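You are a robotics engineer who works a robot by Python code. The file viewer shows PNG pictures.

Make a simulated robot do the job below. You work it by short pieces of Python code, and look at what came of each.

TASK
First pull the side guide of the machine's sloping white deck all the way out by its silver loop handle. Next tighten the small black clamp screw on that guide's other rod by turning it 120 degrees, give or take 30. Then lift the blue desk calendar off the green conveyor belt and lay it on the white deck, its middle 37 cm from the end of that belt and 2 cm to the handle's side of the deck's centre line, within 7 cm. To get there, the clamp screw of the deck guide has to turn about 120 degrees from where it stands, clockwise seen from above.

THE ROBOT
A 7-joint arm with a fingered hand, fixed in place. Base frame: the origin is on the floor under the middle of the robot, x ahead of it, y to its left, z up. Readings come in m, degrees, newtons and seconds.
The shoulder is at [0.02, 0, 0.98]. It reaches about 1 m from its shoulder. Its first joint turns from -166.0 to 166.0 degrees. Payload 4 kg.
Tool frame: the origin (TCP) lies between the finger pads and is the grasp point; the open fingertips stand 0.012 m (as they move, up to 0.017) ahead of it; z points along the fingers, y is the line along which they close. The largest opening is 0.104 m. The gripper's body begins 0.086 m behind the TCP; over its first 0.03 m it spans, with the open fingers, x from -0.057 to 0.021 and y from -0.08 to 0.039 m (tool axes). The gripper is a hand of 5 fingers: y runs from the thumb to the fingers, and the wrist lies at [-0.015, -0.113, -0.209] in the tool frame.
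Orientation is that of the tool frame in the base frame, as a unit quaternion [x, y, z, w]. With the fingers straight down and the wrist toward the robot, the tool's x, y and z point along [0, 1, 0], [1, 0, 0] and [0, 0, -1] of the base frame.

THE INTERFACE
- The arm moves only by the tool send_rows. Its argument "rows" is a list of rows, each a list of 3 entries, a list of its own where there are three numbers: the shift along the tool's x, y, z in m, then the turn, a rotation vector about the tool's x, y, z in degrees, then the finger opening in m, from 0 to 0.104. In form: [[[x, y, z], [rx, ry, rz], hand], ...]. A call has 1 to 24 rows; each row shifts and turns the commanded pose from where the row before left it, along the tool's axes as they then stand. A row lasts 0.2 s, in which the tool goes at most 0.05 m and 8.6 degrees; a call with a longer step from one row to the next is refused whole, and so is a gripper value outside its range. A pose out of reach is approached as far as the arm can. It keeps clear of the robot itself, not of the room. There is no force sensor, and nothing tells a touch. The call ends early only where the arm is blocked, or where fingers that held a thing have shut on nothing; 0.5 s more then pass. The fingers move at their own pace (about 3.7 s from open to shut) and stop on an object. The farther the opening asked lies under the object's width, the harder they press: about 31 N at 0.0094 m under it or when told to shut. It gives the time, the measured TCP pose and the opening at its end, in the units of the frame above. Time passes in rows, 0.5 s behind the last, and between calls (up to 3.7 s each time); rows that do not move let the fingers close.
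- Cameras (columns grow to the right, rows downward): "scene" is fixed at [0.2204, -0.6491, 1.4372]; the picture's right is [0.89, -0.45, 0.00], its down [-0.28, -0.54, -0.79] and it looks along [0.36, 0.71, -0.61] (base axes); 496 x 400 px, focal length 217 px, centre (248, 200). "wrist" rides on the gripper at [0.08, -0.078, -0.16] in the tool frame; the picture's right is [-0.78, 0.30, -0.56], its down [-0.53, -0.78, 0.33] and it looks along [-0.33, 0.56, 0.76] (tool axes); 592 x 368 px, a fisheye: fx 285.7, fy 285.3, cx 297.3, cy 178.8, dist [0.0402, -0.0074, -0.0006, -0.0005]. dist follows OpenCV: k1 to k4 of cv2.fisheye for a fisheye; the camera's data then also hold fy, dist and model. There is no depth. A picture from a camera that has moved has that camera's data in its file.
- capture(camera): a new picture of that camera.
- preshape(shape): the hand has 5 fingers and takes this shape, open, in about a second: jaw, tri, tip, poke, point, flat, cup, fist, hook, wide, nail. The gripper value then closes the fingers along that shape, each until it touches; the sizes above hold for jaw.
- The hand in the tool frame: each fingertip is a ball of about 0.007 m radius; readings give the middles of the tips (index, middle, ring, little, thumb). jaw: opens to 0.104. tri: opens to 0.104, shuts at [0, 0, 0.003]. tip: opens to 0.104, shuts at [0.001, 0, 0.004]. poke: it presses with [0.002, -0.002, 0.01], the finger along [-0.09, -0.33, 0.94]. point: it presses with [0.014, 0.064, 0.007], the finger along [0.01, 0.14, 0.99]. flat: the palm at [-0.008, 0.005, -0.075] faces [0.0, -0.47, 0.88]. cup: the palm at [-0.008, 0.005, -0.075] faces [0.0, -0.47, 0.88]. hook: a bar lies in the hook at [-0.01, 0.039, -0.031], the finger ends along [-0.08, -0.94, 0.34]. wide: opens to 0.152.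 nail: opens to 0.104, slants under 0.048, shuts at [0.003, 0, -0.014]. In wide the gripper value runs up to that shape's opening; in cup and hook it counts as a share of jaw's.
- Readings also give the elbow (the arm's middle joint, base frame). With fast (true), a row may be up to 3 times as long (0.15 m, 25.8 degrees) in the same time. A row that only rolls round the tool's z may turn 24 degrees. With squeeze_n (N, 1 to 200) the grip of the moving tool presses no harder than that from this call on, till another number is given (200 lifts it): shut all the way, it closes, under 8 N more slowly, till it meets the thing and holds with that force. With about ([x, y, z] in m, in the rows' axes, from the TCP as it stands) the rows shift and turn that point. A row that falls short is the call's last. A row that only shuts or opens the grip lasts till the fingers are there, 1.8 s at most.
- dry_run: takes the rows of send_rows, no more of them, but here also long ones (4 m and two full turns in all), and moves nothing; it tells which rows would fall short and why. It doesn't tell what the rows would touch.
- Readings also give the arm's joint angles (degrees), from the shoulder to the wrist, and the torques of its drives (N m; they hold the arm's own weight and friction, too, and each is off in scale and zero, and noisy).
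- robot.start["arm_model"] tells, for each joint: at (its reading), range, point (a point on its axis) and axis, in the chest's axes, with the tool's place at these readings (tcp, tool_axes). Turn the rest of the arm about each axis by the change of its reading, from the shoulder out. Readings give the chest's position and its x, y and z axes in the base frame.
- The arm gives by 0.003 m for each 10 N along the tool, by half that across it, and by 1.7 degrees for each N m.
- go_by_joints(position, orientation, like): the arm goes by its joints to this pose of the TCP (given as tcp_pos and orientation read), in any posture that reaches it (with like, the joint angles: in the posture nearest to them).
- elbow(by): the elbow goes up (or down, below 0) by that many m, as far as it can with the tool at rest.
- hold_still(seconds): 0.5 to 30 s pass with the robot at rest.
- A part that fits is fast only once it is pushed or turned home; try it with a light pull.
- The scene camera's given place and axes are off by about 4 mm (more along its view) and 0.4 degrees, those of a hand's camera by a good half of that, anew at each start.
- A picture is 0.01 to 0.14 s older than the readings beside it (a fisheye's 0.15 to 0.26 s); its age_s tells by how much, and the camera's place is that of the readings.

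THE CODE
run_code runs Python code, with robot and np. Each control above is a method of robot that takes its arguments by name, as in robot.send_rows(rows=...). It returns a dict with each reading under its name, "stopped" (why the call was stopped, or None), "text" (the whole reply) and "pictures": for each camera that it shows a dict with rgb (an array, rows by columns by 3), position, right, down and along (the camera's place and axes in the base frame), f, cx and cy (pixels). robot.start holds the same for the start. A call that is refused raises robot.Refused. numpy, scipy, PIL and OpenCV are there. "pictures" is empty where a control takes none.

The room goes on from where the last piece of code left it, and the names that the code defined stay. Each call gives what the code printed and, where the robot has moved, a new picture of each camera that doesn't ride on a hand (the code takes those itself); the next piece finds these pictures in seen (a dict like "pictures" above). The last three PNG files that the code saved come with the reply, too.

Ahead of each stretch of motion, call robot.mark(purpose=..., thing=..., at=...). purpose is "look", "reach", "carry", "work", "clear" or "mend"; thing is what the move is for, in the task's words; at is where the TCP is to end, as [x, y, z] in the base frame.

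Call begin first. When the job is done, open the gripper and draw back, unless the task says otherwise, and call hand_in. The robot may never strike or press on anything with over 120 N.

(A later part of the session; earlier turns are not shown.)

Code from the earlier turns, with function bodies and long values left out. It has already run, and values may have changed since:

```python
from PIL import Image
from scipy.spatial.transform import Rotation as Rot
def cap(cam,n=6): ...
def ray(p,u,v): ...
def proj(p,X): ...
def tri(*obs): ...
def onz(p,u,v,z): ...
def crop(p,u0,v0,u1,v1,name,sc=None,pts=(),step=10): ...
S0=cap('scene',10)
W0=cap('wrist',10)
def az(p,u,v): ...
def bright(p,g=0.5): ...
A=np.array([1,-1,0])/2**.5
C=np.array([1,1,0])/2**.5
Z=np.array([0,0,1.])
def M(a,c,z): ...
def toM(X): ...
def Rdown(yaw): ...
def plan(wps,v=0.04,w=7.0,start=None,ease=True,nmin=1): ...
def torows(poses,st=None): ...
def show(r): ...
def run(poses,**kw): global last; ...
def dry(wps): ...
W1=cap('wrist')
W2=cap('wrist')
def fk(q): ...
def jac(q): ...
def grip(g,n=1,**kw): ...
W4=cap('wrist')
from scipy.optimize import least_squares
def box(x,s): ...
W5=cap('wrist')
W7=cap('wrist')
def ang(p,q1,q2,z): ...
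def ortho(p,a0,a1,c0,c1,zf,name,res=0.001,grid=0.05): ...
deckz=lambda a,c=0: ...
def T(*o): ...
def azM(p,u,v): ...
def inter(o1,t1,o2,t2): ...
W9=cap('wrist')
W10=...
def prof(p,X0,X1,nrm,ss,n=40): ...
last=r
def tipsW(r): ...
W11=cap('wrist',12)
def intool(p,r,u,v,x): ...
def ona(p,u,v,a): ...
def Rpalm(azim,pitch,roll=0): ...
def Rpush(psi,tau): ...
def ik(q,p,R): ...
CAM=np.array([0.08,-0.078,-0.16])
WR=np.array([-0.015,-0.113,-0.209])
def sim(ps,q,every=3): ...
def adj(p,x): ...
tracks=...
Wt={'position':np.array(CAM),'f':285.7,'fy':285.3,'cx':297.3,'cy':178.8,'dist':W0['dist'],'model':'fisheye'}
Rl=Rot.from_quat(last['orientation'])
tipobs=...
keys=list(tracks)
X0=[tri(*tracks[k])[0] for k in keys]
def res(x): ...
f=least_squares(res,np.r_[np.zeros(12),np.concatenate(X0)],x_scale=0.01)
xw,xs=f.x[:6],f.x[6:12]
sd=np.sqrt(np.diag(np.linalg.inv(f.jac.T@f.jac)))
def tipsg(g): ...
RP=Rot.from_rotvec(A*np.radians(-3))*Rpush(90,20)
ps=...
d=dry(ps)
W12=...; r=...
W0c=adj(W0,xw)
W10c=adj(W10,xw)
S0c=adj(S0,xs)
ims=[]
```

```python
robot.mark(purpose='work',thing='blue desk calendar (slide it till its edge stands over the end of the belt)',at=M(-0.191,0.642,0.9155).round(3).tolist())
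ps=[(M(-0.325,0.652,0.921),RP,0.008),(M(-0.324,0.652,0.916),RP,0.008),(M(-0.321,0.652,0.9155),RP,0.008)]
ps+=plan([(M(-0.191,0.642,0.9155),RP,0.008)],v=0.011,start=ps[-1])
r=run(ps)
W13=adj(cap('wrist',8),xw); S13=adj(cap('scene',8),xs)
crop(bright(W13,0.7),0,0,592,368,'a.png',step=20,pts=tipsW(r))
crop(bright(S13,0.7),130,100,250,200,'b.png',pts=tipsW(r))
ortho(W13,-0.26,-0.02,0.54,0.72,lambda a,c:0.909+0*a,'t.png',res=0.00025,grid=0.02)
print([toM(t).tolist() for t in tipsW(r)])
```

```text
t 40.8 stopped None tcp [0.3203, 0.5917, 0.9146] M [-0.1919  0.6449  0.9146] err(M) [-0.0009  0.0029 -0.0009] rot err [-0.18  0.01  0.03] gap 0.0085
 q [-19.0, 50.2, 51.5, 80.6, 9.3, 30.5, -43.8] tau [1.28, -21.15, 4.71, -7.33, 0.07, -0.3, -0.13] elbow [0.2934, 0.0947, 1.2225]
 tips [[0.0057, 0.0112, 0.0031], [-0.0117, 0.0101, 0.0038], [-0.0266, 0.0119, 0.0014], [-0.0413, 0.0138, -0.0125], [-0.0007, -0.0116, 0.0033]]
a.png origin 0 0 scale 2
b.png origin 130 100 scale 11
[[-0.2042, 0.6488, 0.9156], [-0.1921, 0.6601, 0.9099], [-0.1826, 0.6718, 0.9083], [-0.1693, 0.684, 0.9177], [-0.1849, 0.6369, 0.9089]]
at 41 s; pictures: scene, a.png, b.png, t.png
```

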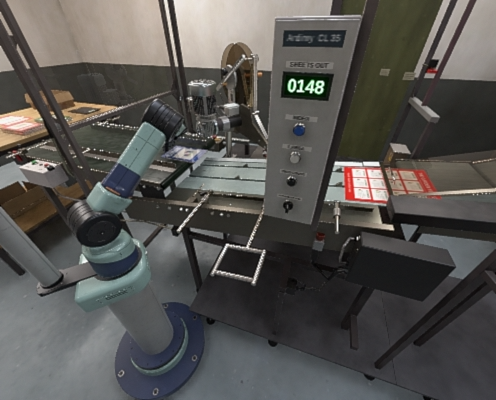

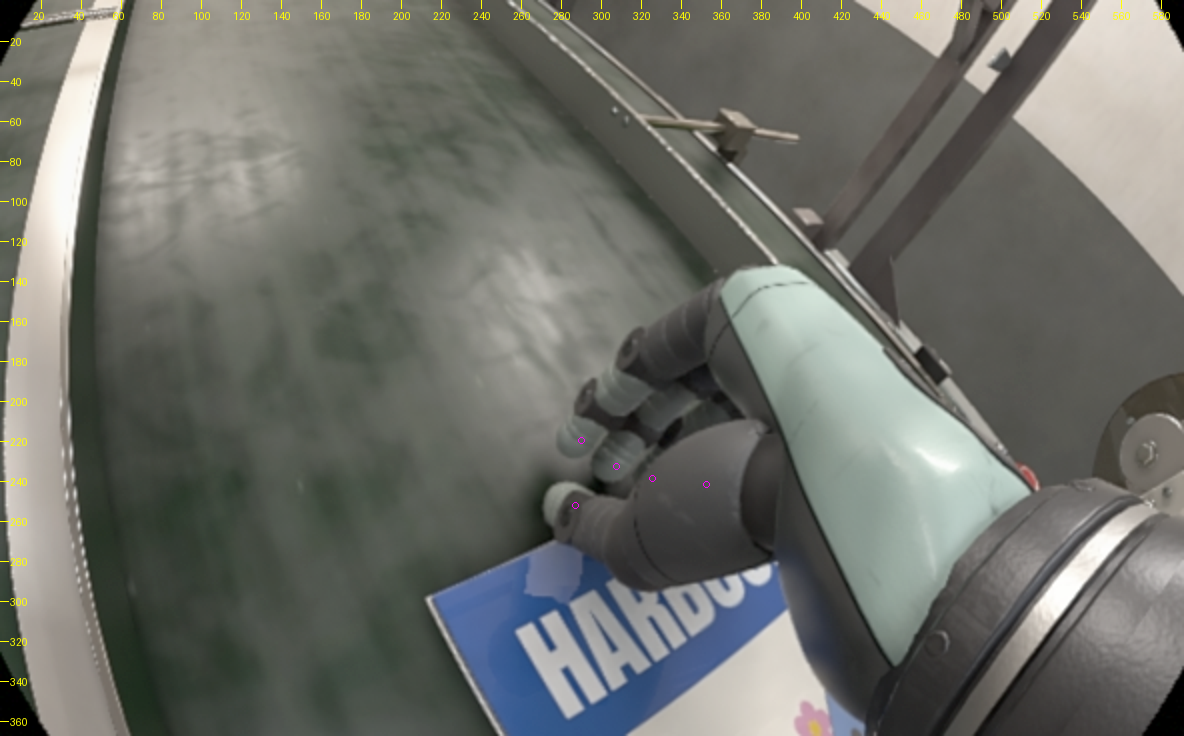

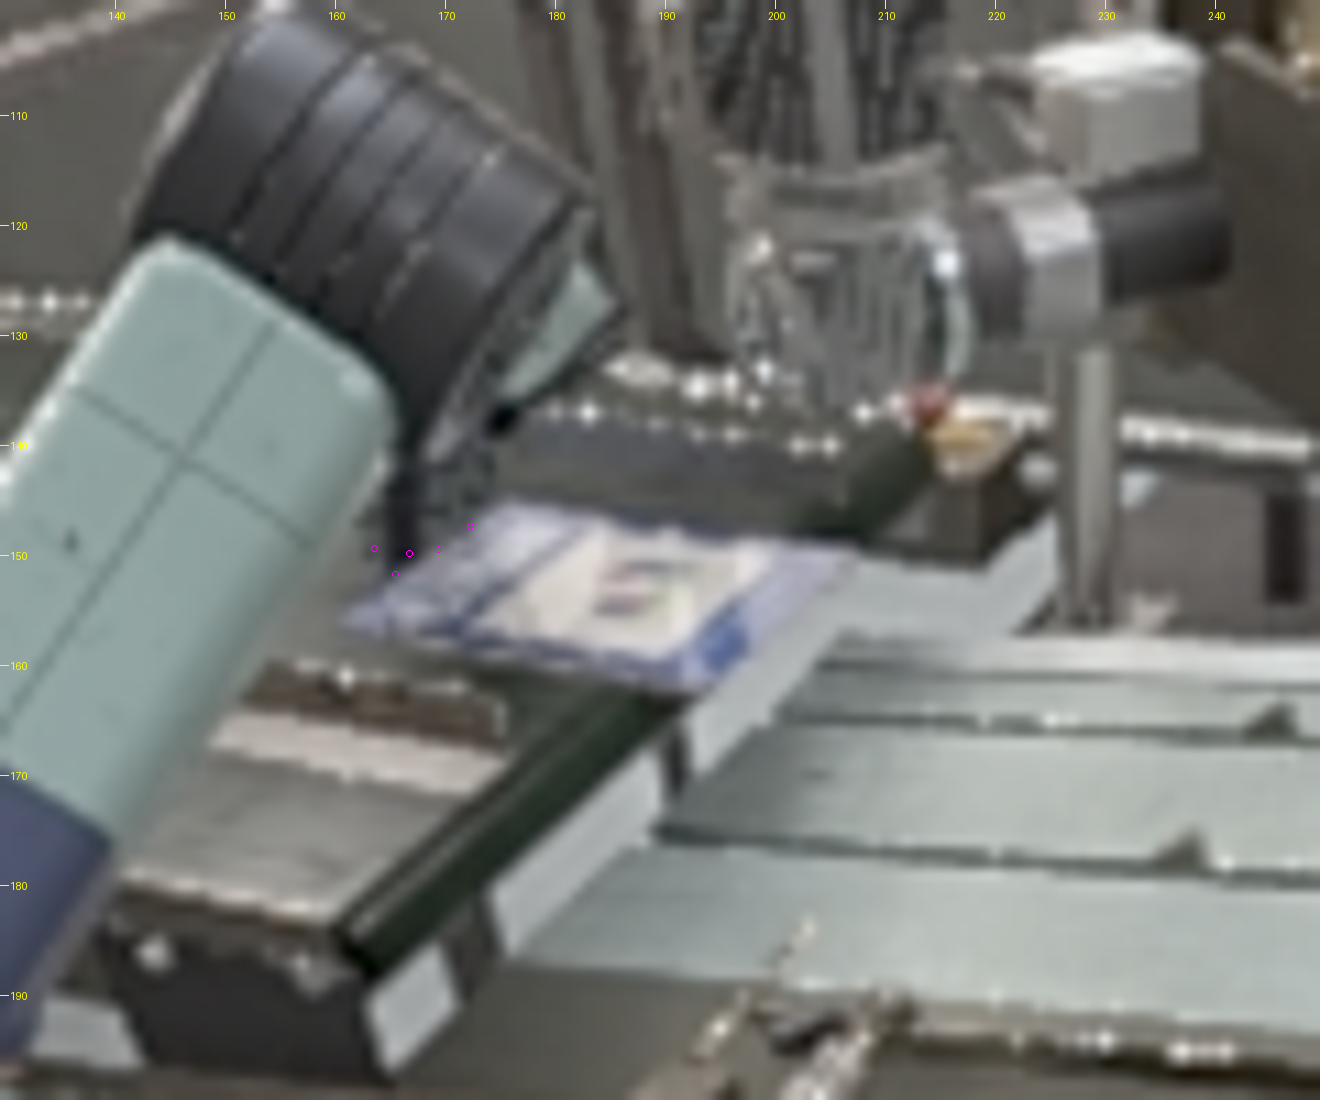

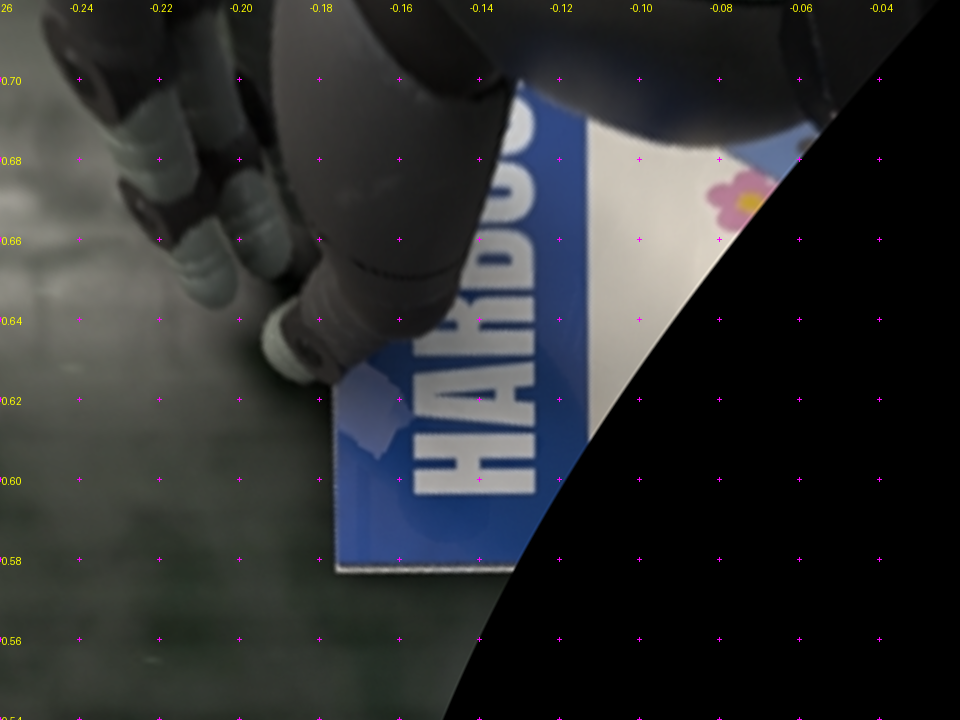

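```python
def hand(g):
    S=[(t,0.0075) for t in tipsg(g)]
    for x,dz in ((0.008,0),(-0.011,0),(-0.028,-0.003),(-0.046,-0.012)):
        S+=[((x,0.017+g*0.42,-0.012+dz),0.009),((x,0.031+0.3*g,-0.033+dz),0.011),((x,0.025,-0.075),0.014)]
    S+=[((0,-0.02-0.4*g,-0.014),0.010),((0,-0.042-0.1*g,-0.042),0.015),((0,-0.04,-0.09),0.022),((0,0,-0.09),0.024),((-0.035,0,-0.09),0.024),((-0.017,-0.04,-0.115),0.04),((-0.015,-0.07,-0.15),0.045),(WR,0.072),((0.085,-0.085,-0.17),0.03)]
    return np.array([s[0] for s in S],float),np.array([s[1] for s in S])
OB={'belt':((-1.2,0.35,0.86),(-0.018,0.93,0.903)),'rail':((-1.2,0.487,0.9),(-0.022,0.497,0.94)),'motor':((-0.07,0.695,0.955),(0.10,0.85,1.26)),'cyl':((0.05,0.75,0.98),(0.23,0.9,1.16)),'tape':((0.1,0.79,0.91),(0.43,0.9,1.45)),
'panel':((0.495,0.17,0.98),(0.66,0.405,1.47)),'guard':((-0.35,0.25,1.12),(-0.315,1.05,2)),'screw':((0.17,0.15,0.8),(0.205,0.44,0.895)),'lugn':((0.215,0.612,0.8),(0.262,0.63,0.852)),'lugf':((0.215,0.755,0.8),(0.262,0.772,0.852)),'guide':((0.11,0.425,0.8),(0.5,0.44,0.885))}
deckz=lambda a,c=0:0.8142+0.1228*(a-0.168)
MM=np.c_[A,C,Z]
def clear(ps,q,extra={},more=None):
    best={}
    for i,(p,R,g) in enumerate(ps):
        q,e=ik(q,p,R); pts=fk(q)[2]
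        X,rr=hand(g); X=p+R.apply(X)
        F=np.array([pts[3]+(pts[5]-pts[3])*t for t in np.linspace(0,1,9)]); X=np.vstack([X,F]); rr=np.r_[rr,[0.07]*9]
        if more is not None: X=np.vstack([X,p+R.apply(more)]); rr=np.r_[rr,[0.003]*len(more)]
        X=X@MM
        ds={k:np.linalg.norm(np.maximum(np.maximum(np.array(lo)-X,X-np.array(hi)),0),axis=1)-rr for k,(lo,hi) in {**OB,**extra}.items()}
        ds['deck']=(X[:,2]-deckz(X[:,0]))*0.9925-rr
        for k,d in ds.items():
            j=d.argmin()
            if k not in best or d[j]<best[k][0]: best[k]=(round(float(d[j]),3),i,int(j))
    print(best); return q
RG=Rpalm(112,0); PG=M(0.010,0.645,0.906)
pre=PG-RG.apply([0,0,0.052])
wp=[(M(-0.194,0.638,0.935),RP,0.015),(M(-0.12,0.585,0.975),Rpush(45,30),0.04),(M(0.01,0.565,0.975),Rpalm(140,42),0.042),(M(0.072,0.60,0.935),Rpalm(118,14),0.042),(pre,RG,0.042)]
ps=plan(wp,v=0.03,w=7.5); print(len(ps))
q=np.array(last['joint angles']); sim(ps,q,2); clear(ps[2:],q,{'cal':((-0.1755,0.579,0.903),(0.0345,0.729,0.909))})
d=dry(wp+[(PG,RG,0.04)])
```

```text
26
1 q [-19.  45.  50.  83.  12.  30. -37.] e 0.0000 tcp [-0.19   0.635  0.945] wr [-0.04  0.57  1.11] cam [-0.14  0.53  1.1 ] elb [0.13 0.25 1.25]
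3 q [-17.  36.  47.  90.  17.  25. -25.] e 0.0000 tcp [-0.166  0.617  0.964] wr [-0.02  0.53  1.13] cam [-0.14  0.52  1.13] elb [0.12 0.21 1.29]
5 q [-15.  28.  42.  97.  21.  22. -13.] e 0.0000 tcp [-0.135  0.594  0.974] wr [-0.01  0.49  1.14] cam [-0.12  0.51  1.15] elb [0.1  0.17 1.32]
7 q [-21.  22.  32. 100.  21.  24.   2.] e 0.0000 tcp [-0.111  0.58   0.975] wr [0.   0.47 1.16] cam [-0.1   0.51  1.16] elb [0.07 0.14 1.33]
9 q [-28.  19.  22.  99.  16.  32.  21.] e 0.0000 tcp [-0.088  0.571  0.975] wr [0.01 0.47 1.17] cam [-0.08  0.54  1.17] elb [0.05 0.13 1.34]
11 q [-32.  19.  15.  96.  11.  41.  36.] e 0.0000 tcp [-0.066  0.564  0.975] wr [0.02 0.48 1.18] cam [-0.06  0.56  1.17] elb [0.04 0.14 1.34]
13 q [-34.  21.  10.  92.   9.  51.  50.] e 0.0000 tcp [-0.043  0.56   0.975] wr [0.04 0.5  1.19] cam [-0.03  0.59  1.17] elb [0.04 0.15 1.34]
15 q [-35.  24.   7.  87.   8.  61.  61.] e 0.0000 tcp [-0.02   0.56   0.975] wr [0.06 0.52 1.2 ] cam [0.01 0.62 1.16] elb [0.04 0.16 1.33]
17 q [-35.  27.   4.  81.   9.  71.  71.] e 0.0000 tcp [0.002 0.563 0.975] wr [0.08 0.55 1.2 ] cam [0.05 0.64 1.15] elb [0.04 0.19 1.32]
19 q [-30.  30.   4.  79.  17.  74.  74.] e 0.0000 tcp [0.027 0.572 0.971] wr [0.13 0.55 1.18] cam [0.11 0.65 1.13] elb [0.06 0.2  1.31]
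21 q [-22.  35.   5.  79.  29.  72.  71.] e 0.0000 tcp [0.058 0.59  0.952] wr [0.2  0.55 1.14] cam [0.19 0.65 1.09] elb [0.1  0.21 1.29]
23 q [-16.  39.   8.  82.  41.  68.  67.] e 0.0000 tcp [0.072 0.604 0.929] wr [0.24 0.53 1.08] cam [0.23 0.63 1.03] elb [0.13 0.22 1.27]
25 q [-12.  45.  13.  84.  51.  64.  61.] e 0.0000 tcp [0.058 0.625 0.906] wr [0.24 0.53 1.02] cam [0.24 0.64 0.98] elb [0.16 0.24 1.25]
{'belt': (0.038, 0, 2), 'rail': (0.051, 12, 3), 'motor': (0.01, 16, 25), 'cyl': (0.065, 16, 25), 'tape': (0.106, 16, 25), 'panel': (0.205, 22, 33), 'guard': (0.146, 0, 25), 'screw': (0.086, 23, 24), 'lugn': (0.071, 23, 20), 'lugf': (0.153, 23, 25), 'guide': (0.087, 21, 16), 'cal': (0.02, 22, 2), 'deck': (0.046, 23, 6)}
every row is in reach
fingertips at the last pose, as now bent (base frame): [[0.468, 0.456, 0.894], [0.453, 0.45, 0.894], [0.439, 0.441, 0.893], [0.43, 0.424, 0.891], [0.463, 0.453, 0.917]]
at 41 s; pictures: scene
```

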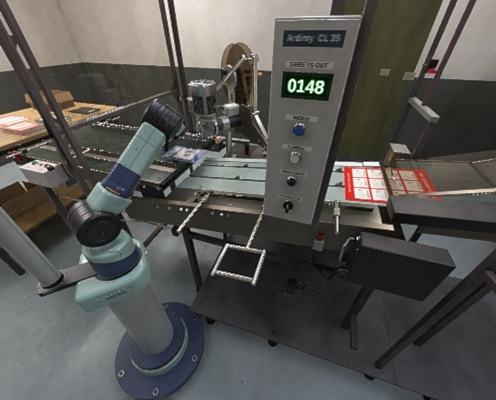

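```python
wp=[(M(-0.196,0.638,0.935),RP,0.012),(M(-0.12,0.57,0.98),Rpush(42,30),0.04),(M(0.015,0.54,0.98),Rpalm(130,40),0.042),(M(0.072,0.59,0.935),Rpalm(116,13),0.042),(pre,RG,0.042)]
ps=plan(wp,v=0.03,w=7.5); print(len(ps))
clear(ps[2:],q,{'cal':((-0.1755,0.579,0.903),(0.0345,0.729,0.909))})
ps=plan(wp,v=0.034,w=8.0); print(len(ps),[toM(p[0]).tolist() for p in ps[:3]])
d=dry(wp)
```

```text
26
{'belt': (0.039, 0, 2), 'rail': (0.026, 12, 2), 'motor': (0.04, 1, 16), 'cyl': (0.085, 23, 25), 'tape': (0.123, 23, 25), 'panel': (0.203, 22, 33), 'guard': (0.142, 0, 25), 'screw': (0.081, 21, 16), 'lugn': (0.071, 23, 20), 'lugf': (0.153, 23, 25), 'guide': (0.077, 21, 16), 'cal': (0.021, 22, 2), 'deck': (0.046, 23, 6)}
24 [[-0.1958, 0.6382, 0.9333], [-0.1922, 0.6345, 0.9478], [-0.1812, 0.6243, 0.9594]]
every row is in reach
fingertips at the last pose, as now bent (base frame): [[0.488, 0.408, 0.894], [0.472, 0.402, 0.894], [0.458, 0.393, 0.893], [0.449, 0.375, 0.891], [0.482, 0.405, 0.917]]
at 41 s; pictures: scene
```

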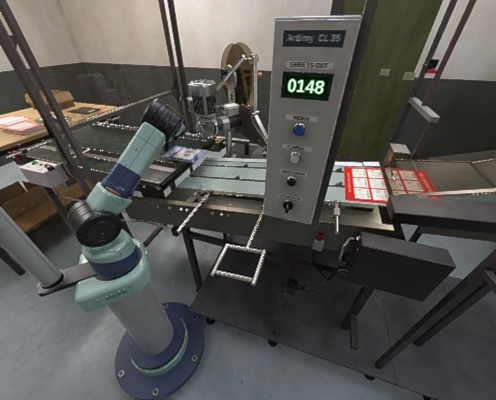

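```python
robot.mark(purpose='reach',thing='blue desk calendar (its overhanging edge)',at=PG.round(3).tolist())
r=run(ps)
W14=adj(cap('wrist',8),xw); S14=adj(cap('scene',8),xs)
calc=[M(a,c,0.909) for a in (-0.1755,0.0345) for c in (0.579,0.729)]
crop(bright(W14,0.7),0,0,592,368,'a.png',step=20,pts=list(tipsW(r))+calc)
crop(bright(S14,0.7),140,100,270,210,'b.png',pts=list(tipsW(r))+calc)
```

```text
t 46.2 stopped None tcp [0.4852, 0.4024, 0.9066] M [0.0585 0.6276 0.9066] err(M) [0.0007 0.0029 0.0006] rot err [0.17 0.06 0.05] gap 0.0409
 q [-11.0, 45.3, 15.0, 83.3, 49.1, 63.4, 62.4] tau [0.62, -22.56, 3.27, -7.09, 0.89, 0.49, -0.08] elbow [0.2844, 0.0521, 1.2461]
 tips [[0.0053, 0.0268, 0.0049], [-0.0109, 0.0281, 0.0039], [-0.0282, 0.028, -0.0007], [-0.0423, 0.0301, -0.0117], [-0.0006, -0.0285, 0.0031]]
a.png origin 0 0 scale 2
b.png origin 140 100 scale 10
at 46 s; pictures: scene, a.png, b.png
```

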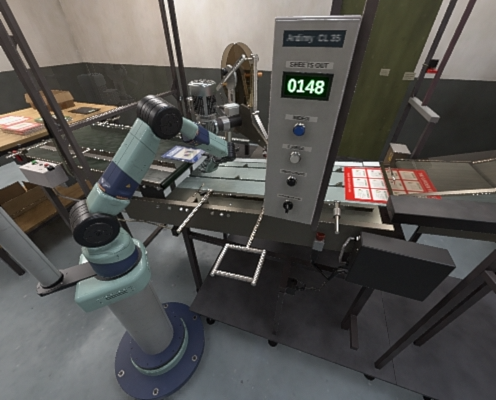

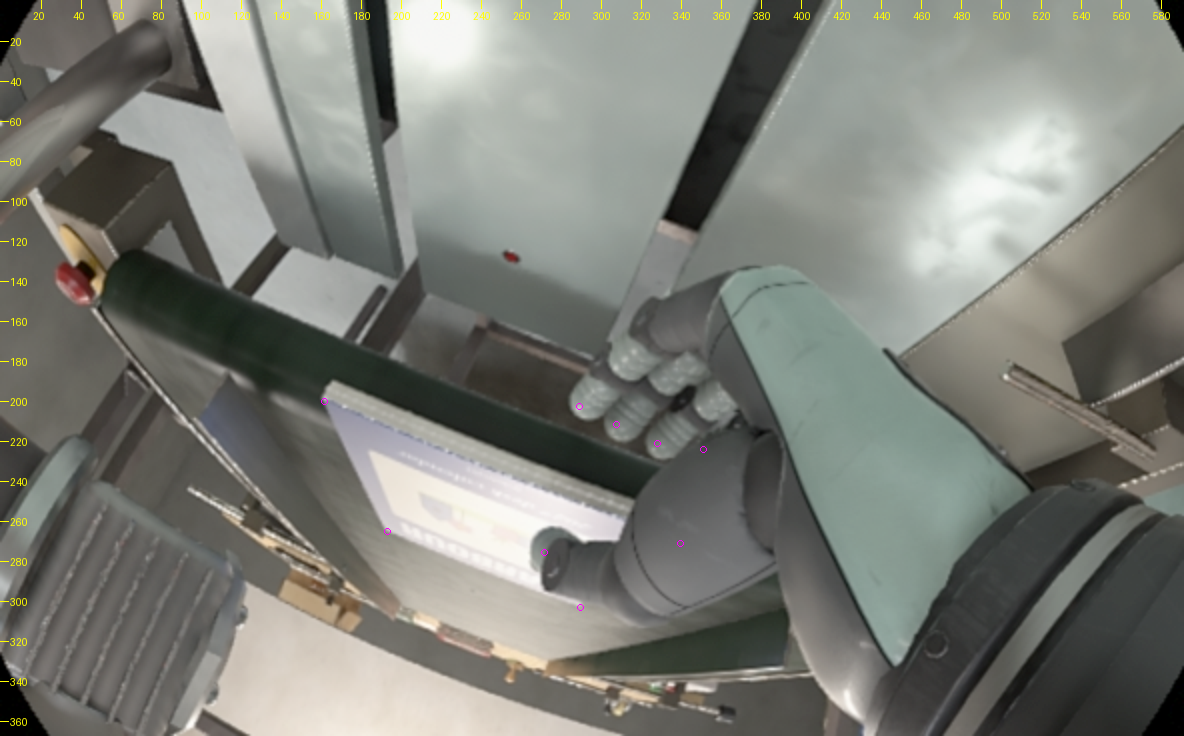

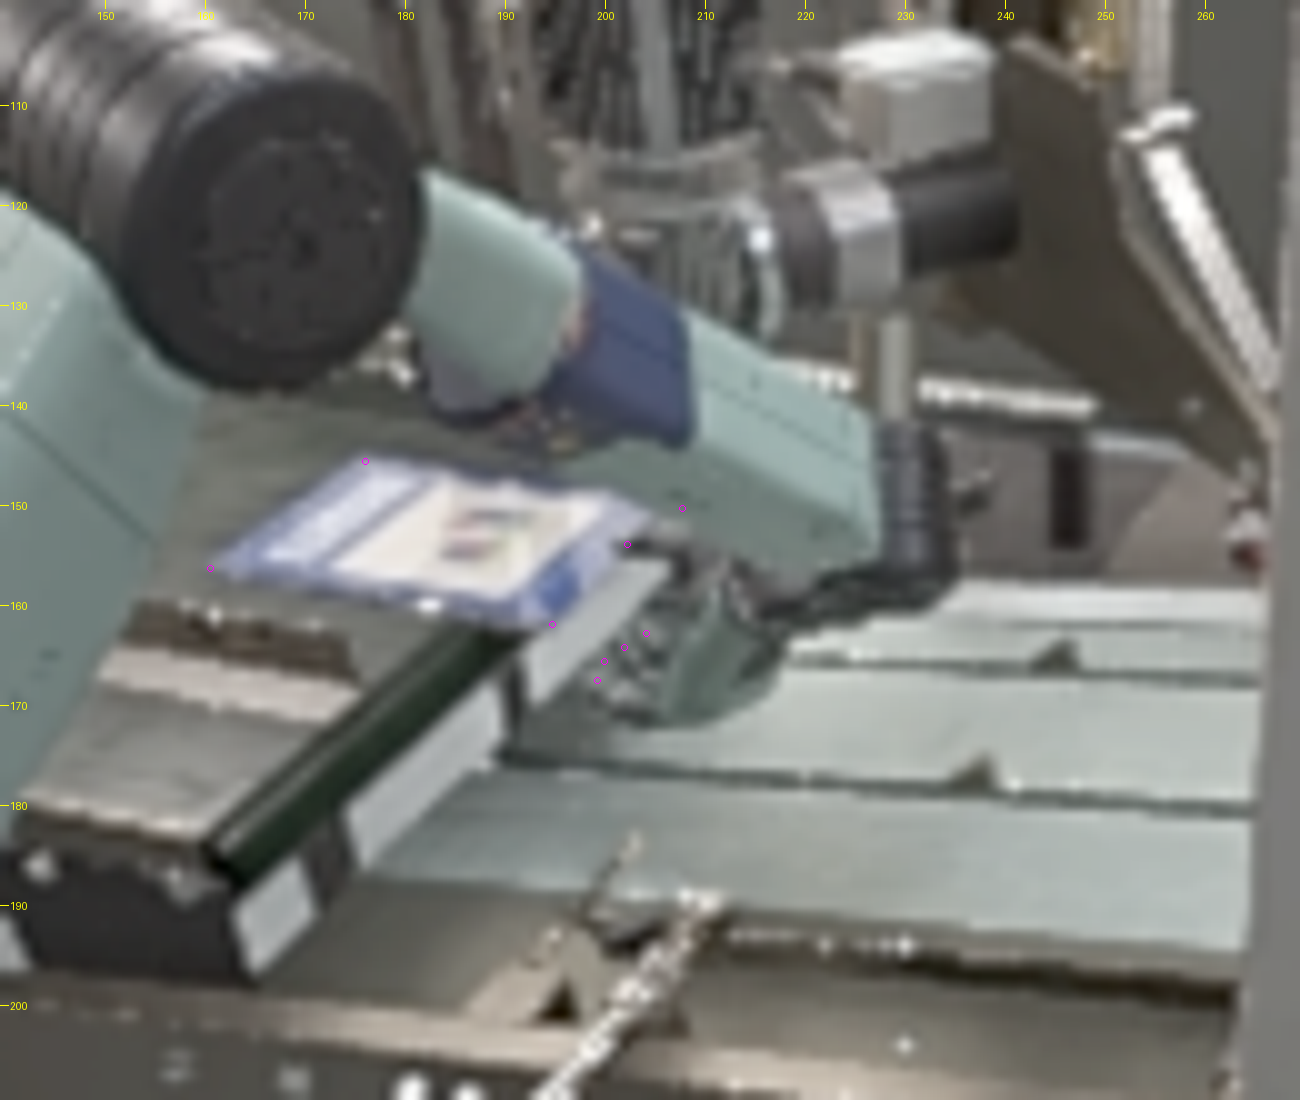

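```python
PG=M(0.009,0.643,0.907)
robot.mark(purpose='reach',thing='blue desk calendar (its overhanging edge)',at=PG.round(3).tolist())
ps=plan([(PG,RG,0.024)],v=0.013)+[(PG,RG,0.0)]
r=run(ps)
W15=adj(cap('wrist',8),xw); S15=adj(cap('scene',8),xs)
crop(bright(W15,0.7),100,130,400,340,'a.png',step=20,pts=list(tipsW(r))+calc)
crop(bright(S15,0.7),140,100,270,210,'b.png',pts=list(tipsW(r))+calc)
```

```text
t 49.1 stopped None tcp [0.4622, 0.4486, 0.907] M [0.0096 0.644  0.907 ] err(M) [0.0006 0.001  0.    ] rot err [ 0.18  0.16 -0.36] gap 0.0052
 q [-15.3, 45.1, 16.5, 83.9, 50.5, 58.7, 64.6] tau [0.92, -21.78, 3.21, -6.12, 0.68, 0.57, 0.09] elbow [0.2811, 0.0706, 1.2477]
 tips [[0.0023, 0.0094, 0.0027], [-0.011, 0.01, 0.0035], [-0.0287, 0.01, 0.0003], [-0.0429, 0.0085, -0.0121], [0.0005, -0.0076, 0.0026]]
a.png origin 100 130 scale 4
b.png origin 140 100 scale 10
at 49 s; pictures: scene, a.png, b.png
```

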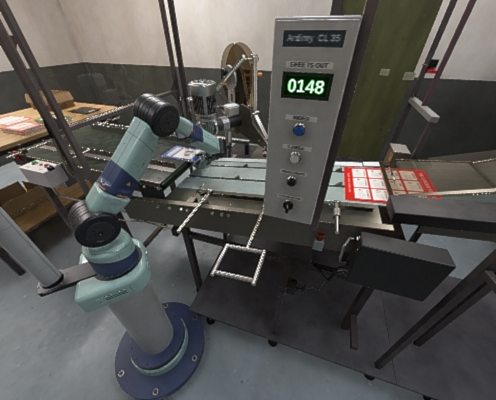

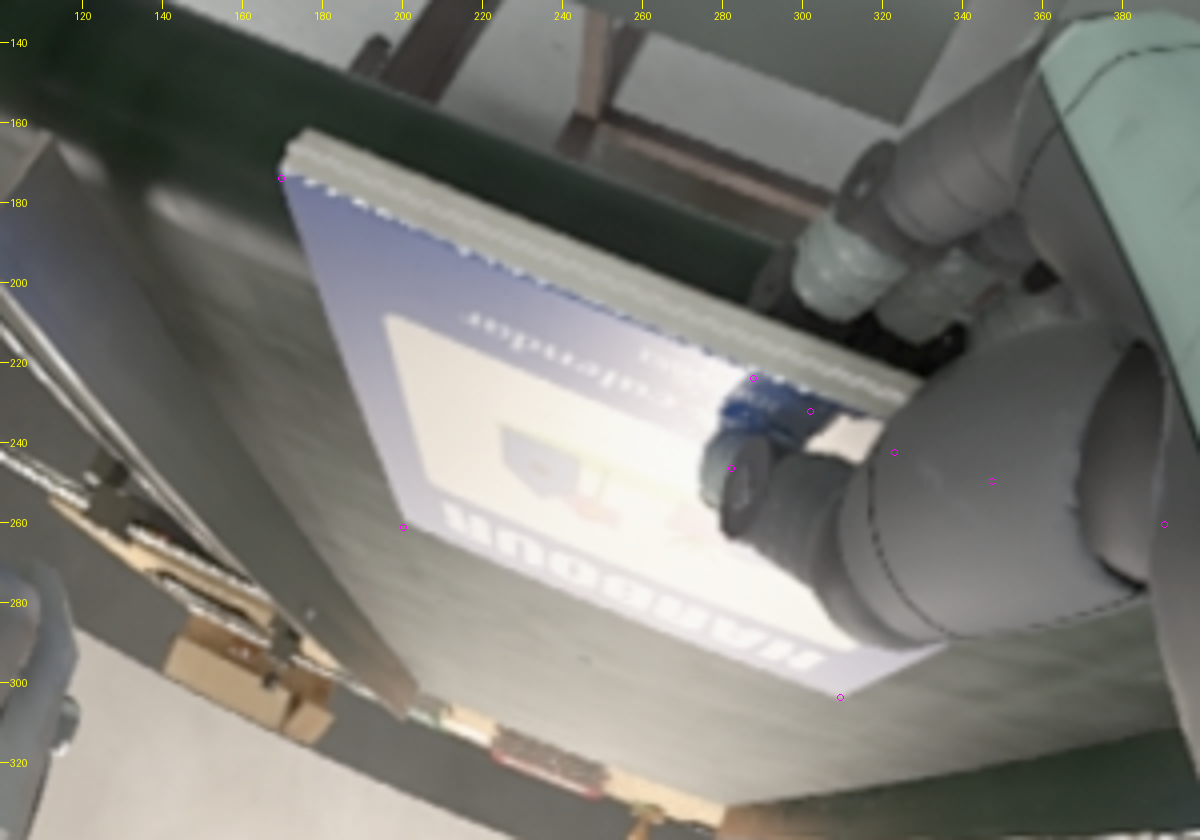

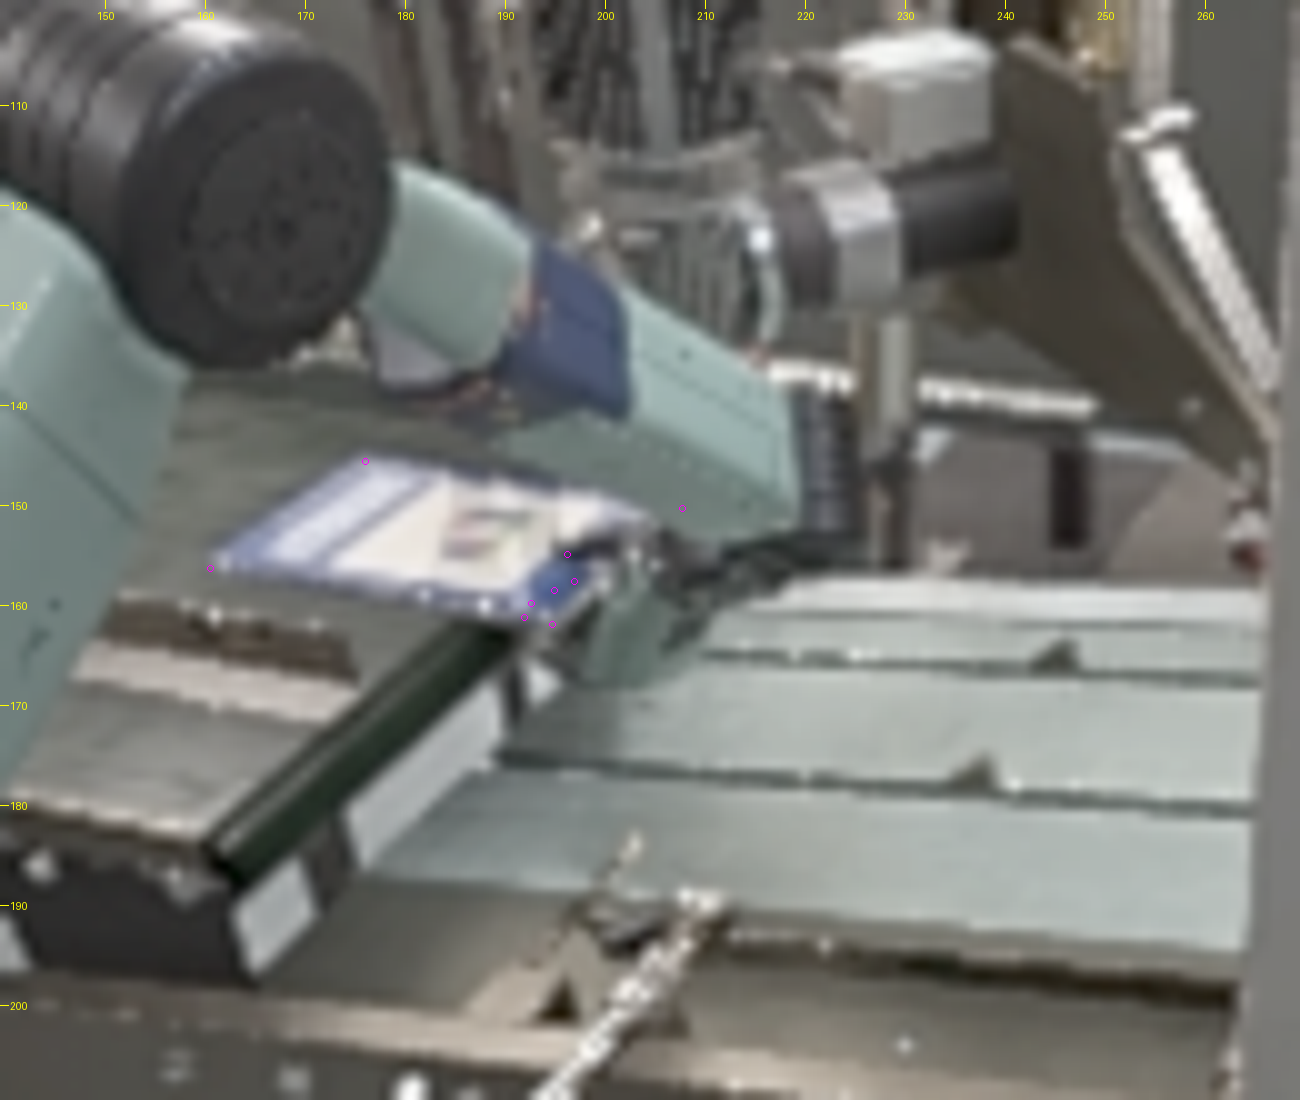

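```python
Rm=Rot.from_quat(last['orientation']); calT=Rm.inv().apply(np.array(calc)-np.array(last['tcp_pos'])); print(calT.round(4))
robot.mark(purpose='carry',thing='blue desk calendar',at=M(0.35,0.58,0.86).round(3).tolist())
R1=Rot.from_rotvec(C*np.radians(3))*RG
ps=plan([(M(0.010,0.638,0.92),Rot.from_rotvec(C*np.radians(1))*RG,0.0),(M(0.03,0.61,0.94),R1,0.0)],v=0.011)
r=run(ps)
W16=adj(cap('wrist',8),xw); S16=adj(cap('scene',8),xs)
def toW(r,X): return np.array(r['tcp_pos'])+Rot.from_quat(r['orientation']).apply(X)
print([toM(x).tolist() for x in toW(r,calT)])
crop(bright(W16,0.7),100,130,400,340,'a.png',step=20,pts=list(toW(r,calT)))
crop(bright(S16,0.7),140,100,270,210,'b.png',pts=list(toW(r,calT)))
```

```text
[[-0.1326 -0.0024  0.1446]
 [ 0.0053 -0.0013  0.2036]
 [-0.05   -0.0025 -0.0484]
 [ 0.0879 -0.0014  0.0105]]
t 50.9 stopped None tcp [0.4519, 0.4113, 0.9395] M [0.0287 0.6104 0.9395] err(M) [-0.0013  0.0004 -0.0005] rot err [ 0.09  0.14 -0.08] gap 0.004
 q [-10.5, 40.5, 17.2, 88.2, 51.8, 63.5, 63.5] tau [0.16, -21.78, 3.73, -7.68, 1.34, 0.75, -0.04] elbow [0.2635, 0.0466, 1.2673]
 tips [[0.0098, 0.0088, 0.0032], [-0.0102, 0.009, 0.003], [-0.0279, 0.0094, -0.0007], [-0.0424, 0.0075, -0.0126], [0.0023, -0.0091, 0.0021]]
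[[-0.156, 0.5453, 0.9516], [-0.1561, 0.6953, 0.9509], [0.0537, 0.5454, 0.9405], [0.0536, 0.6954, 0.9397]]
a.png origin 100 130 scale 4
b.png origin 140 100 scale 10
at 51 s; pictures: scene, a.png, b.png
```

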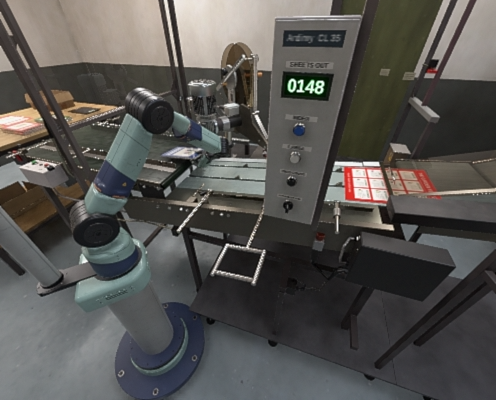

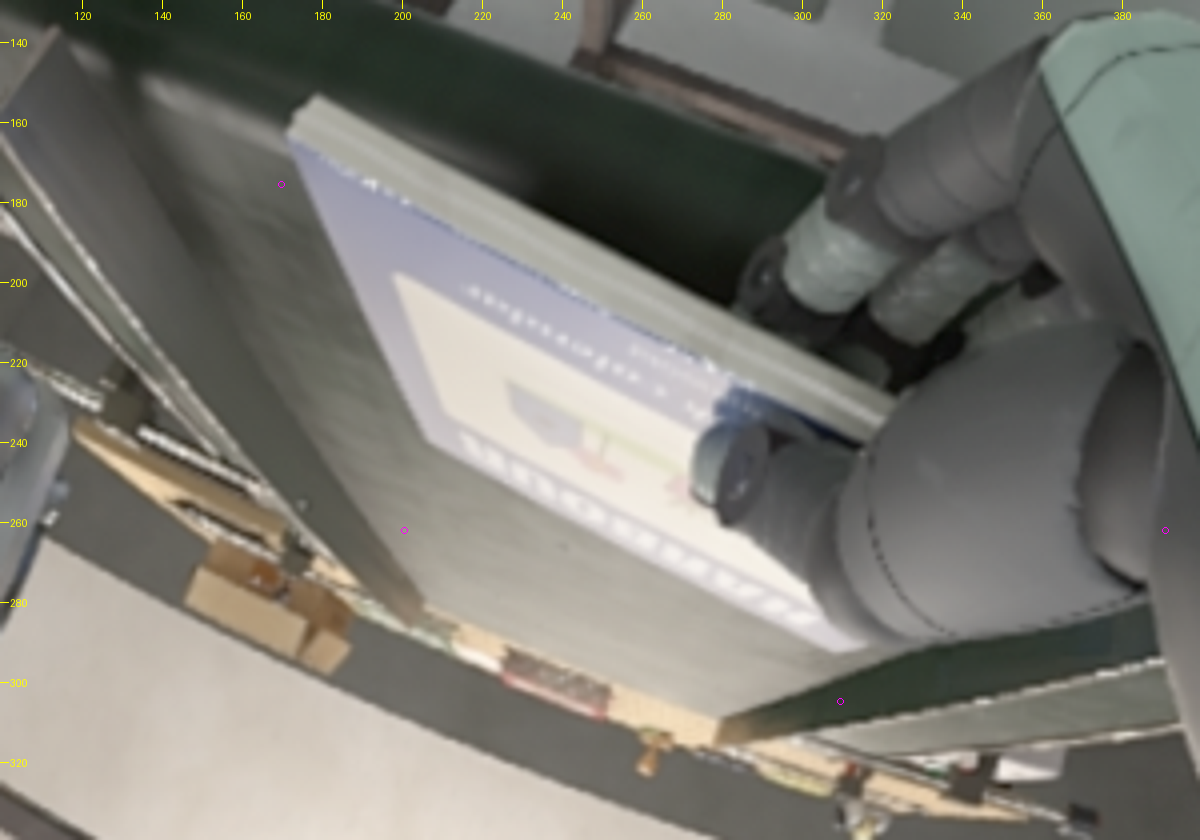

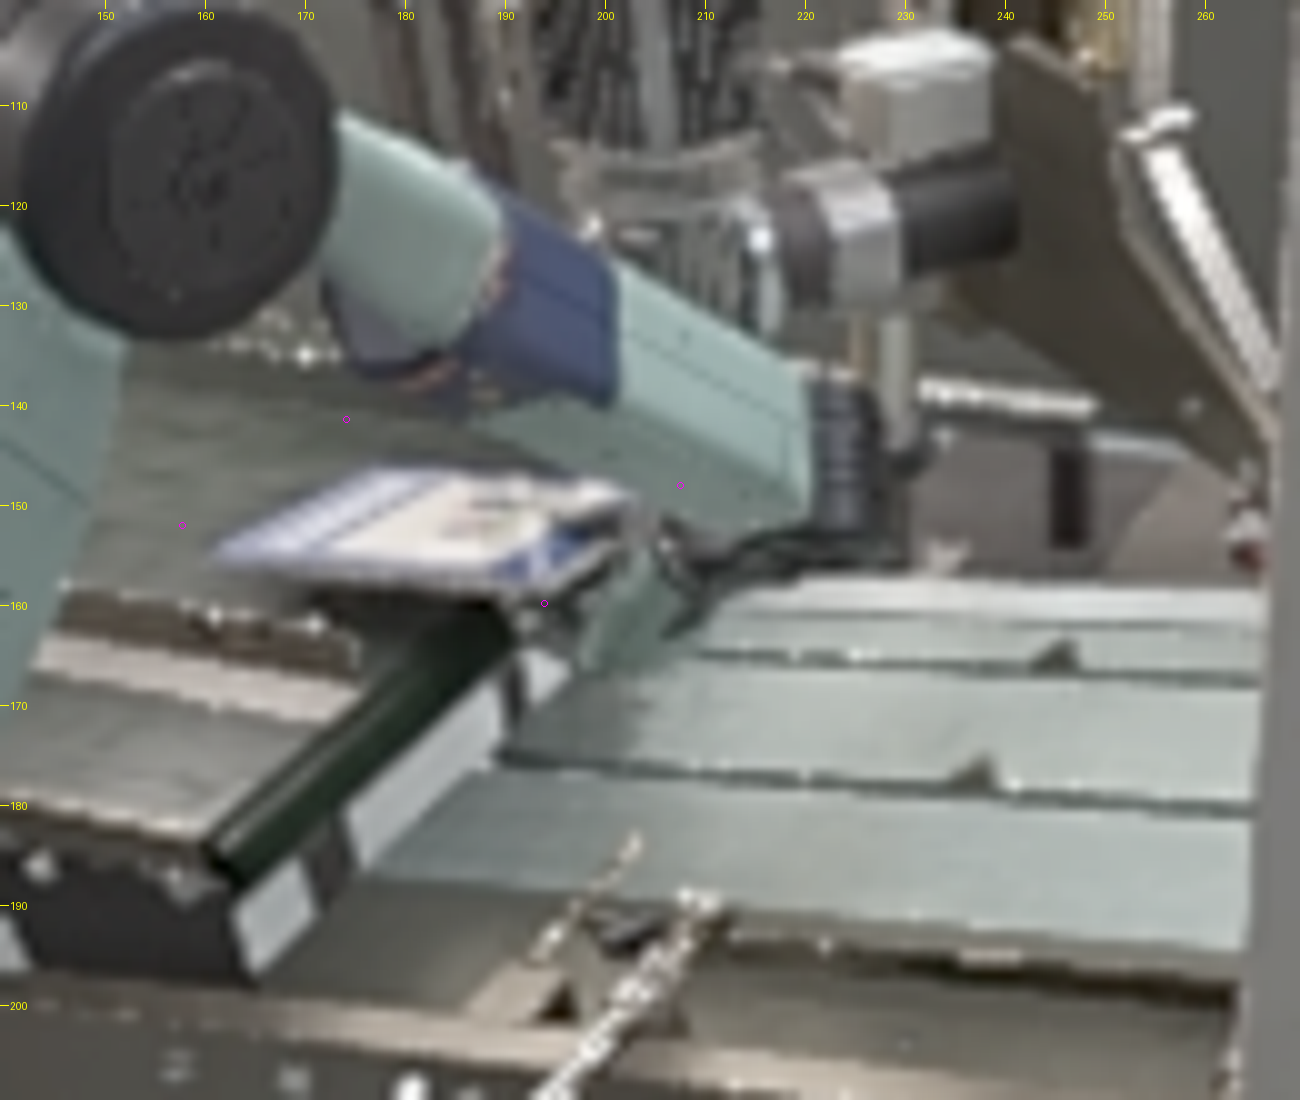

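```python
CORN={'nu':(-.105,-.075),'fu':(-.105,.075),'nd':(.105,-.075),'fd':(.105,.075)}
def calpts(x): return {k:MM@(x[:3]+Rot.from_rotvec(x[3:]).apply([v[0],v[1],0])) for k,v in CORN.items()}
def fitcal(obs,x0):
    f=least_squares(lambda x:np.concatenate([(proj(p,calpts(x)[k])-q) for p,k,q in obs]),x0,x_scale=0.01)
    P=calpts(f.x); print('centre',f.x[:3].round(4),'rot',np.degrees(f.x[3:]).round(1),'res',f.fun.round(1)); print({k:toM(v).tolist() for k,v in P.items()})
    Tl=Rot.from_quat(last['orientation']).inv().apply(np.array(list(P.values()))-np.array(last['tcp_pos'])); print('tool',Tl.round(4).tolist())
    return f.x,Tl
x,calT2=fitcal([(W16,'fd',(171.3,162.5)),(W16,'fu',(206.5,240)),(W16,'nu',(308.5,292.7)),(S16,'nu',(160.3,155)),(S16,'fu',(177,146.3)),(S16,'nd',(193,157.5))],[-0.05,0.62,0.93,0,0,0])
```

```text
centre [-0.0486  0.6243  0.935 ] rot [-6.1 -3.2 -1.1] res [ 0.   0.1 -0.4 -0.5  0.3  0.1 -1.  -0.8 -0.6 -0.2  1.1  0.6]
{'nu': [-0.155, 0.5514, 0.937], 'fu': [-0.1518, 0.7005, 0.9211], 'nd': [0.0546, 0.5481, 0.9489], 'fd': [0.0578, 0.6973, 0.933]}
tool [[-0.1263, 0.0122, 0.1454], [0.0124, 0.0282, 0.2002], [-0.0472, -0.0109, -0.0478], [0.0915, 0.0051, 0.0071]]
at 51 s; pictures: none, as the robot has not moved
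```

```python
RMM=Rot.from_matrix(MM)
def rel(x):
    Rc=RMM*Rot.from_rotvec(x[3:]); pc=MM@x[:3]
    return Rc.inv().apply(np.array(last['tcp_pos'])-pc),Rc.inv()*Rot.from_quat(last['orientation'])
prel,Rrel=rel(x); print(prel)
Rdeck=Rot.from_rotvec(-C*np.arctan(0.1228)); print(toM(Rdeck.apply(A)))
def calR(yaw,beta,slope=1): return Rot.from_rotvec(Rdeck.as_rotvec()*slope)*RMM*Rot.from_euler('z',yaw,degrees=True)*Rot.from_euler('y',-beta,degrees=True)
def toolfor(pc,Rc): return (pc+Rc.apply(prel),Rc*Rrel,0.0)
Rc=calR(-90,18); far=M(0.357,0.768,deckz(0.357)+0.006+0.012)
pc=far+Rc.apply([0.105,0,0]); print(toM(pc))
wp=[toolfor(M(0.05,0.605,0.94),calR(-3,0,0)),toolfor(M(0.19,0.615,0.935),calR(-35,2,0.3)),toolfor(M(0.32,0.645,0.92),calR(-78,10,0.9)),toolfor(pc,Rc)]
ps=plan(wp,v=0.025,w=5.5); print(len(ps))
q=np.array(last['joint angles'])
edge=np.array([calT2[i]*(1-t)+calT2[j]*t+[0,0.003,0] for i,j in ((0,1),(1,3),(3,2),(2,0)) for t in np.linspace(0,1,15)])
sim(ps,q,2); clear(ps,q,more=edge); d=dry(wp)
for W,rr_,pp in ((W13,None,[(313,174),(293,198),(285,219)]),(W14,None,[(321,157),(300,179),(293,199)])):
    Wtc=adj(Wt,xw)
    o=[]
    for (u,v),xx in zip(pp,(0.015,0.0135,0.006)):
        oo,dd=ray(Wtc,u,v); o.append((oo+dd*(xx-oo[0])/dd[0]).round(4).tolist())
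    print(o)
```

```text
[ 0.07763261 -0.01268818 -0.00126846]
[ 0.9925 -0.      0.1219]
[0.353  0.6681 0.8876]
21
1 q [-6. 41. 17. 88. 53. 66. 59.] e 0.0000 tcp [0.069 0.601 0.939] wr [0.26 0.5  1.03] cam [0.25 0.61 1.  ] elb [0.17 0.21 1.26]
3 q [-1. 44. 17. 86. 54. 70. 54.] e 0.0000 tcp [0.118 0.59  0.939] wr [0.31 0.48 1.02] cam [0.3  0.59 1.  ] elb [0.2  0.2  1.26]
5 q [ 3. 41. 15. 91. 58. 65. 52.] e 0.0000 tcp [0.165 0.578 0.939] wr [0.34 0.44 1.02] cam [0.35 0.55 1.  ] elb [0.2  0.18 1.27]
7 q [ 7. 37. 14. 96. 63. 59. 51.] e 0.0000 tcp [0.21  0.566 0.939] wr [0.35 0.39 1.03] cam [0.38 0.5  1.01] elb [0.2  0.16 1.28]
9 q [  9.  34.  14. 101.  70.  52.  50.] e 0.0000 tcp [0.245 0.56  0.938] wr [0.35 0.36 1.03] cam [0.4  0.46 1.01] elb [0.19 0.14 1.29]
11 q [  9.  31.  14. 105.  77.  42.  49.] e 0.0000 tcp [0.27  0.558 0.938] wr [0.33 0.35 1.04] cam [0.4  0.43 1.02] elb [0.17 0.13 1.31]
13 q [  8.  28.  15. 109.  88.  31.  45.] e 0.0000 tcp [0.29  0.557 0.937] wr [0.3  0.34 1.04] cam [0.39 0.41 1.02] elb [0.16 0.12 1.31]
15 q [  6.  27.  16. 111. 106.  20.  35.] e 0.0001 tcp [0.308 0.559 0.935] wr [0.28 0.35 1.04] cam [0.37 0.4  1.03] elb [0.15 0.12 1.32]
17 q [ -8.  26.   5. 111. 138.  14.  15.] e 0.0002 tcp [0.323 0.568 0.932] wr [0.25 0.37 1.04] cam [0.35 0.4  1.03] elb [0.12 0.15 1.32]
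19 q [-30.  31. -15. 106. 159.   6.   8.] e 0.0001 tcp [0.335 0.588 0.915] wr [0.22 0.42 1.04] cam [0.34 0.43 1.02] elb [0.07 0.2  1.31]
20 q [-35.  33. -21. 104. 162.   4.   9.] e 0.0000 tcp [0.338 0.594 0.909] wr [0.22 0.43 1.03] cam [0.33 0.44 1.02] elb [0.05 0.22 1.3 ]
{'belt': (0.015, 0, 49), 'rail': (0.035, 3, 91), 'motor': (0.016, 4, 49), 'cyl': (0.052, 9, 49), 'tape': (0.026, 17, 49), 'panel': (0.061, 11, 25), 'guard': (0.251, 0, 35), 'screw': (0.038, 7, 16), 'lugn': (0.035, 20, 85), 'lugf': (0.008, 19, 35), 'guide': (0.025, 13, 21), 'deck': (0.012, 20, 35)}
every row is in reach
fingertips at the last pose, as now bent (base frame): [[0.666, 0.172, 0.901], [0.658, 0.189, 0.896], [0.648, 0.204, 0.891], [0.631, 0.212, 0.89], [0.662, 0.184, 0.916]]
[[0.015, 0.0304, -0.03], [0.0135, 0.0194, -0.0106], [0.006, 0.0115, 0.0063]]
[[0.015, 0.0436, -0.033], [0.0135, 0.0357, -0.0105], [0.006, 0.0287, 0.0054]]
at 51 s; pictures: scene
```

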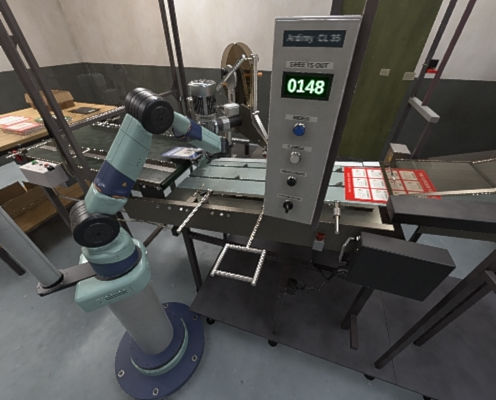

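```python
Rc=calR(-90,30); far=M(0.364,0.768,deckz(0.364)+0.006+0.012)
pc=far+Rc.apply([0.105,0,0]); print(toM(pc))
wp=[toolfor(M(0.07,0.60,0.942),calR(-2,0,0)),toolfor(M(0.24,0.615,0.94),calR(-27,13,0.3)),toolfor(M(0.345,0.645,0.925),calR(-68,26,0.8)),toolfor(pc,Rc)]
ps=plan(wp,v=0.026,w=6); print(len(ps))
sim(ps,q,2); qe=clear(ps,q,more=edge); d=dry(wp+[(M(0.35,0.58,0.87),Rpalm(22,65),0.04)])
print([np.round([np.linalg.norm(r_[0])*1000,np.linalg.norm(r_[1])],1).tolist() for r_ in torows(ps)])
```

```text
[0.3576 0.6771 0.9084]
23
1 q [-6. 41. 17. 88. 52. 67. 60.] e 0.0000 tcp [0.067 0.601 0.94 ] wr [0.26 0.5  1.04] cam [0.25 0.61 1.01] elb [0.17 0.21 1.27]
3 q [-2. 43. 16. 85. 52. 71. 55.] e 0.0000 tcp [0.117 0.59  0.94 ] wr [0.31 0.48 1.03] cam [0.3  0.59 1.  ] elb [0.19 0.2  1.26]
5 q [ 2. 44. 15. 84. 52. 72. 54.] e 0.0000 tcp [0.169 0.581 0.942] wr [0.35 0.46 1.03] cam [0.35 0.57 1.01] elb [0.21 0.19 1.25]
7 q [ 5. 41. 12. 84. 52. 69. 56.] e 0.0000 tcp [0.228 0.574 0.949] wr [0.39 0.43 1.05] cam [0.4  0.54 1.03] elb [0.2  0.18 1.27]
9 q [ 6. 38.  9. 84. 52. 64. 58.] e 0.0000 tcp [0.28  0.57  0.956] wr [0.41 0.41 1.08] cam [0.44 0.51 1.05] elb [0.2  0.16 1.28]
11 q [ 5. 35.  6. 87. 53. 56. 62.] e 0.0000 tcp [0.309 0.57  0.959] wr [0.4  0.39 1.09] cam [0.45 0.49 1.07] elb [0.18 0.16 1.29]
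13 q [ 2. 31.  3. 91. 53. 46. 68.] e 0.0000 tcp [0.329 0.57  0.959] wr [0.38 0.38 1.1 ] cam [0.45 0.47 1.08] elb [0.16 0.15 1.3 ]
15 q [-3. 28. -0. 95. 52. 35. 78.] e 0.0000 tcp [0.344 0.57  0.959] wr [0.35 0.39 1.11] cam [0.43 0.45 1.09] elb [0.13 0.15 1.32]
17 q [-12.  26.  -7.  97.  45.  26.  93.] e 0.0001 tcp [0.354 0.573 0.959] wr [0.31 0.4  1.11] cam [0.41 0.45 1.1 ] elb [0.1  0.16 1.32]
19 q [-28.  27. -20.  97.  35.  20. 117.] e 0.0001 tcp [0.356 0.582 0.957] wr [0.28 0.42 1.11] cam [0.38 0.45 1.1 ] elb [0.06 0.18 1.32]
21 q [-48.  34. -39.  95.  28.  20. 143.] e 0.0001 tcp [0.344 0.603 0.947] wr [0.23 0.46 1.1 ] cam [0.34 0.47 1.09] elb [0.   0.23 1.29]
22 q [-52.  37. -44.  94.  27.  21. 148.] e 0.0000 tcp [0.34  0.609 0.944] wr [0.22 0.48 1.1 ] cam [0.33 0.48 1.09] elb [-0.01  0.24  1.28]
{'belt': (0.014, 0, 49), 'rail': (0.029, 4, 93), 'motor': (0.02, 4, 49), 'cyl': (0.067, 9, 49), 'tape': (0.035, 15, 49), 'panel': (0.015, 10, 24), 'guard': (0.23, 22, 26), 'screw': (0.057, 5, 16), 'lugn': (0.042, 15, 92), 'lugf': (0.017, 20, 35), 'guide': (0.05, 8, 16), 'deck': (0.012, 22, 35)}
every row is in reach
fingertips at the last pose, as now bent (base frame): [[0.655, 0.152, 0.862], [0.648, 0.17, 0.862], [0.64, 0.187, 0.866], [0.631, 0.198, 0.877], [0.667, 0.165, 0.871]]
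[[12.9, 0.8], [25.7, 1.5], [25.6, 1.5], [25.5, 1.5], [25.5, 1.5], [26.7, 3.9], [29.5, 4.8], [30.2, 4.8], [28.4, 4.8], [24.4, 4.8], [18.0, 4.8], [11.7, 5.6], [10.3, 5.9], [9.2, 5.9], [8.1, 5.9], [6.9, 5.9], [5.8, 5.9], [4.8, 5.9], [4.2, 5.9], [6.9, 5.9], [11.4, 5.9], [14.3, 5.9], [7.6, 3.0]]
at 51 s; pictures: scene
```

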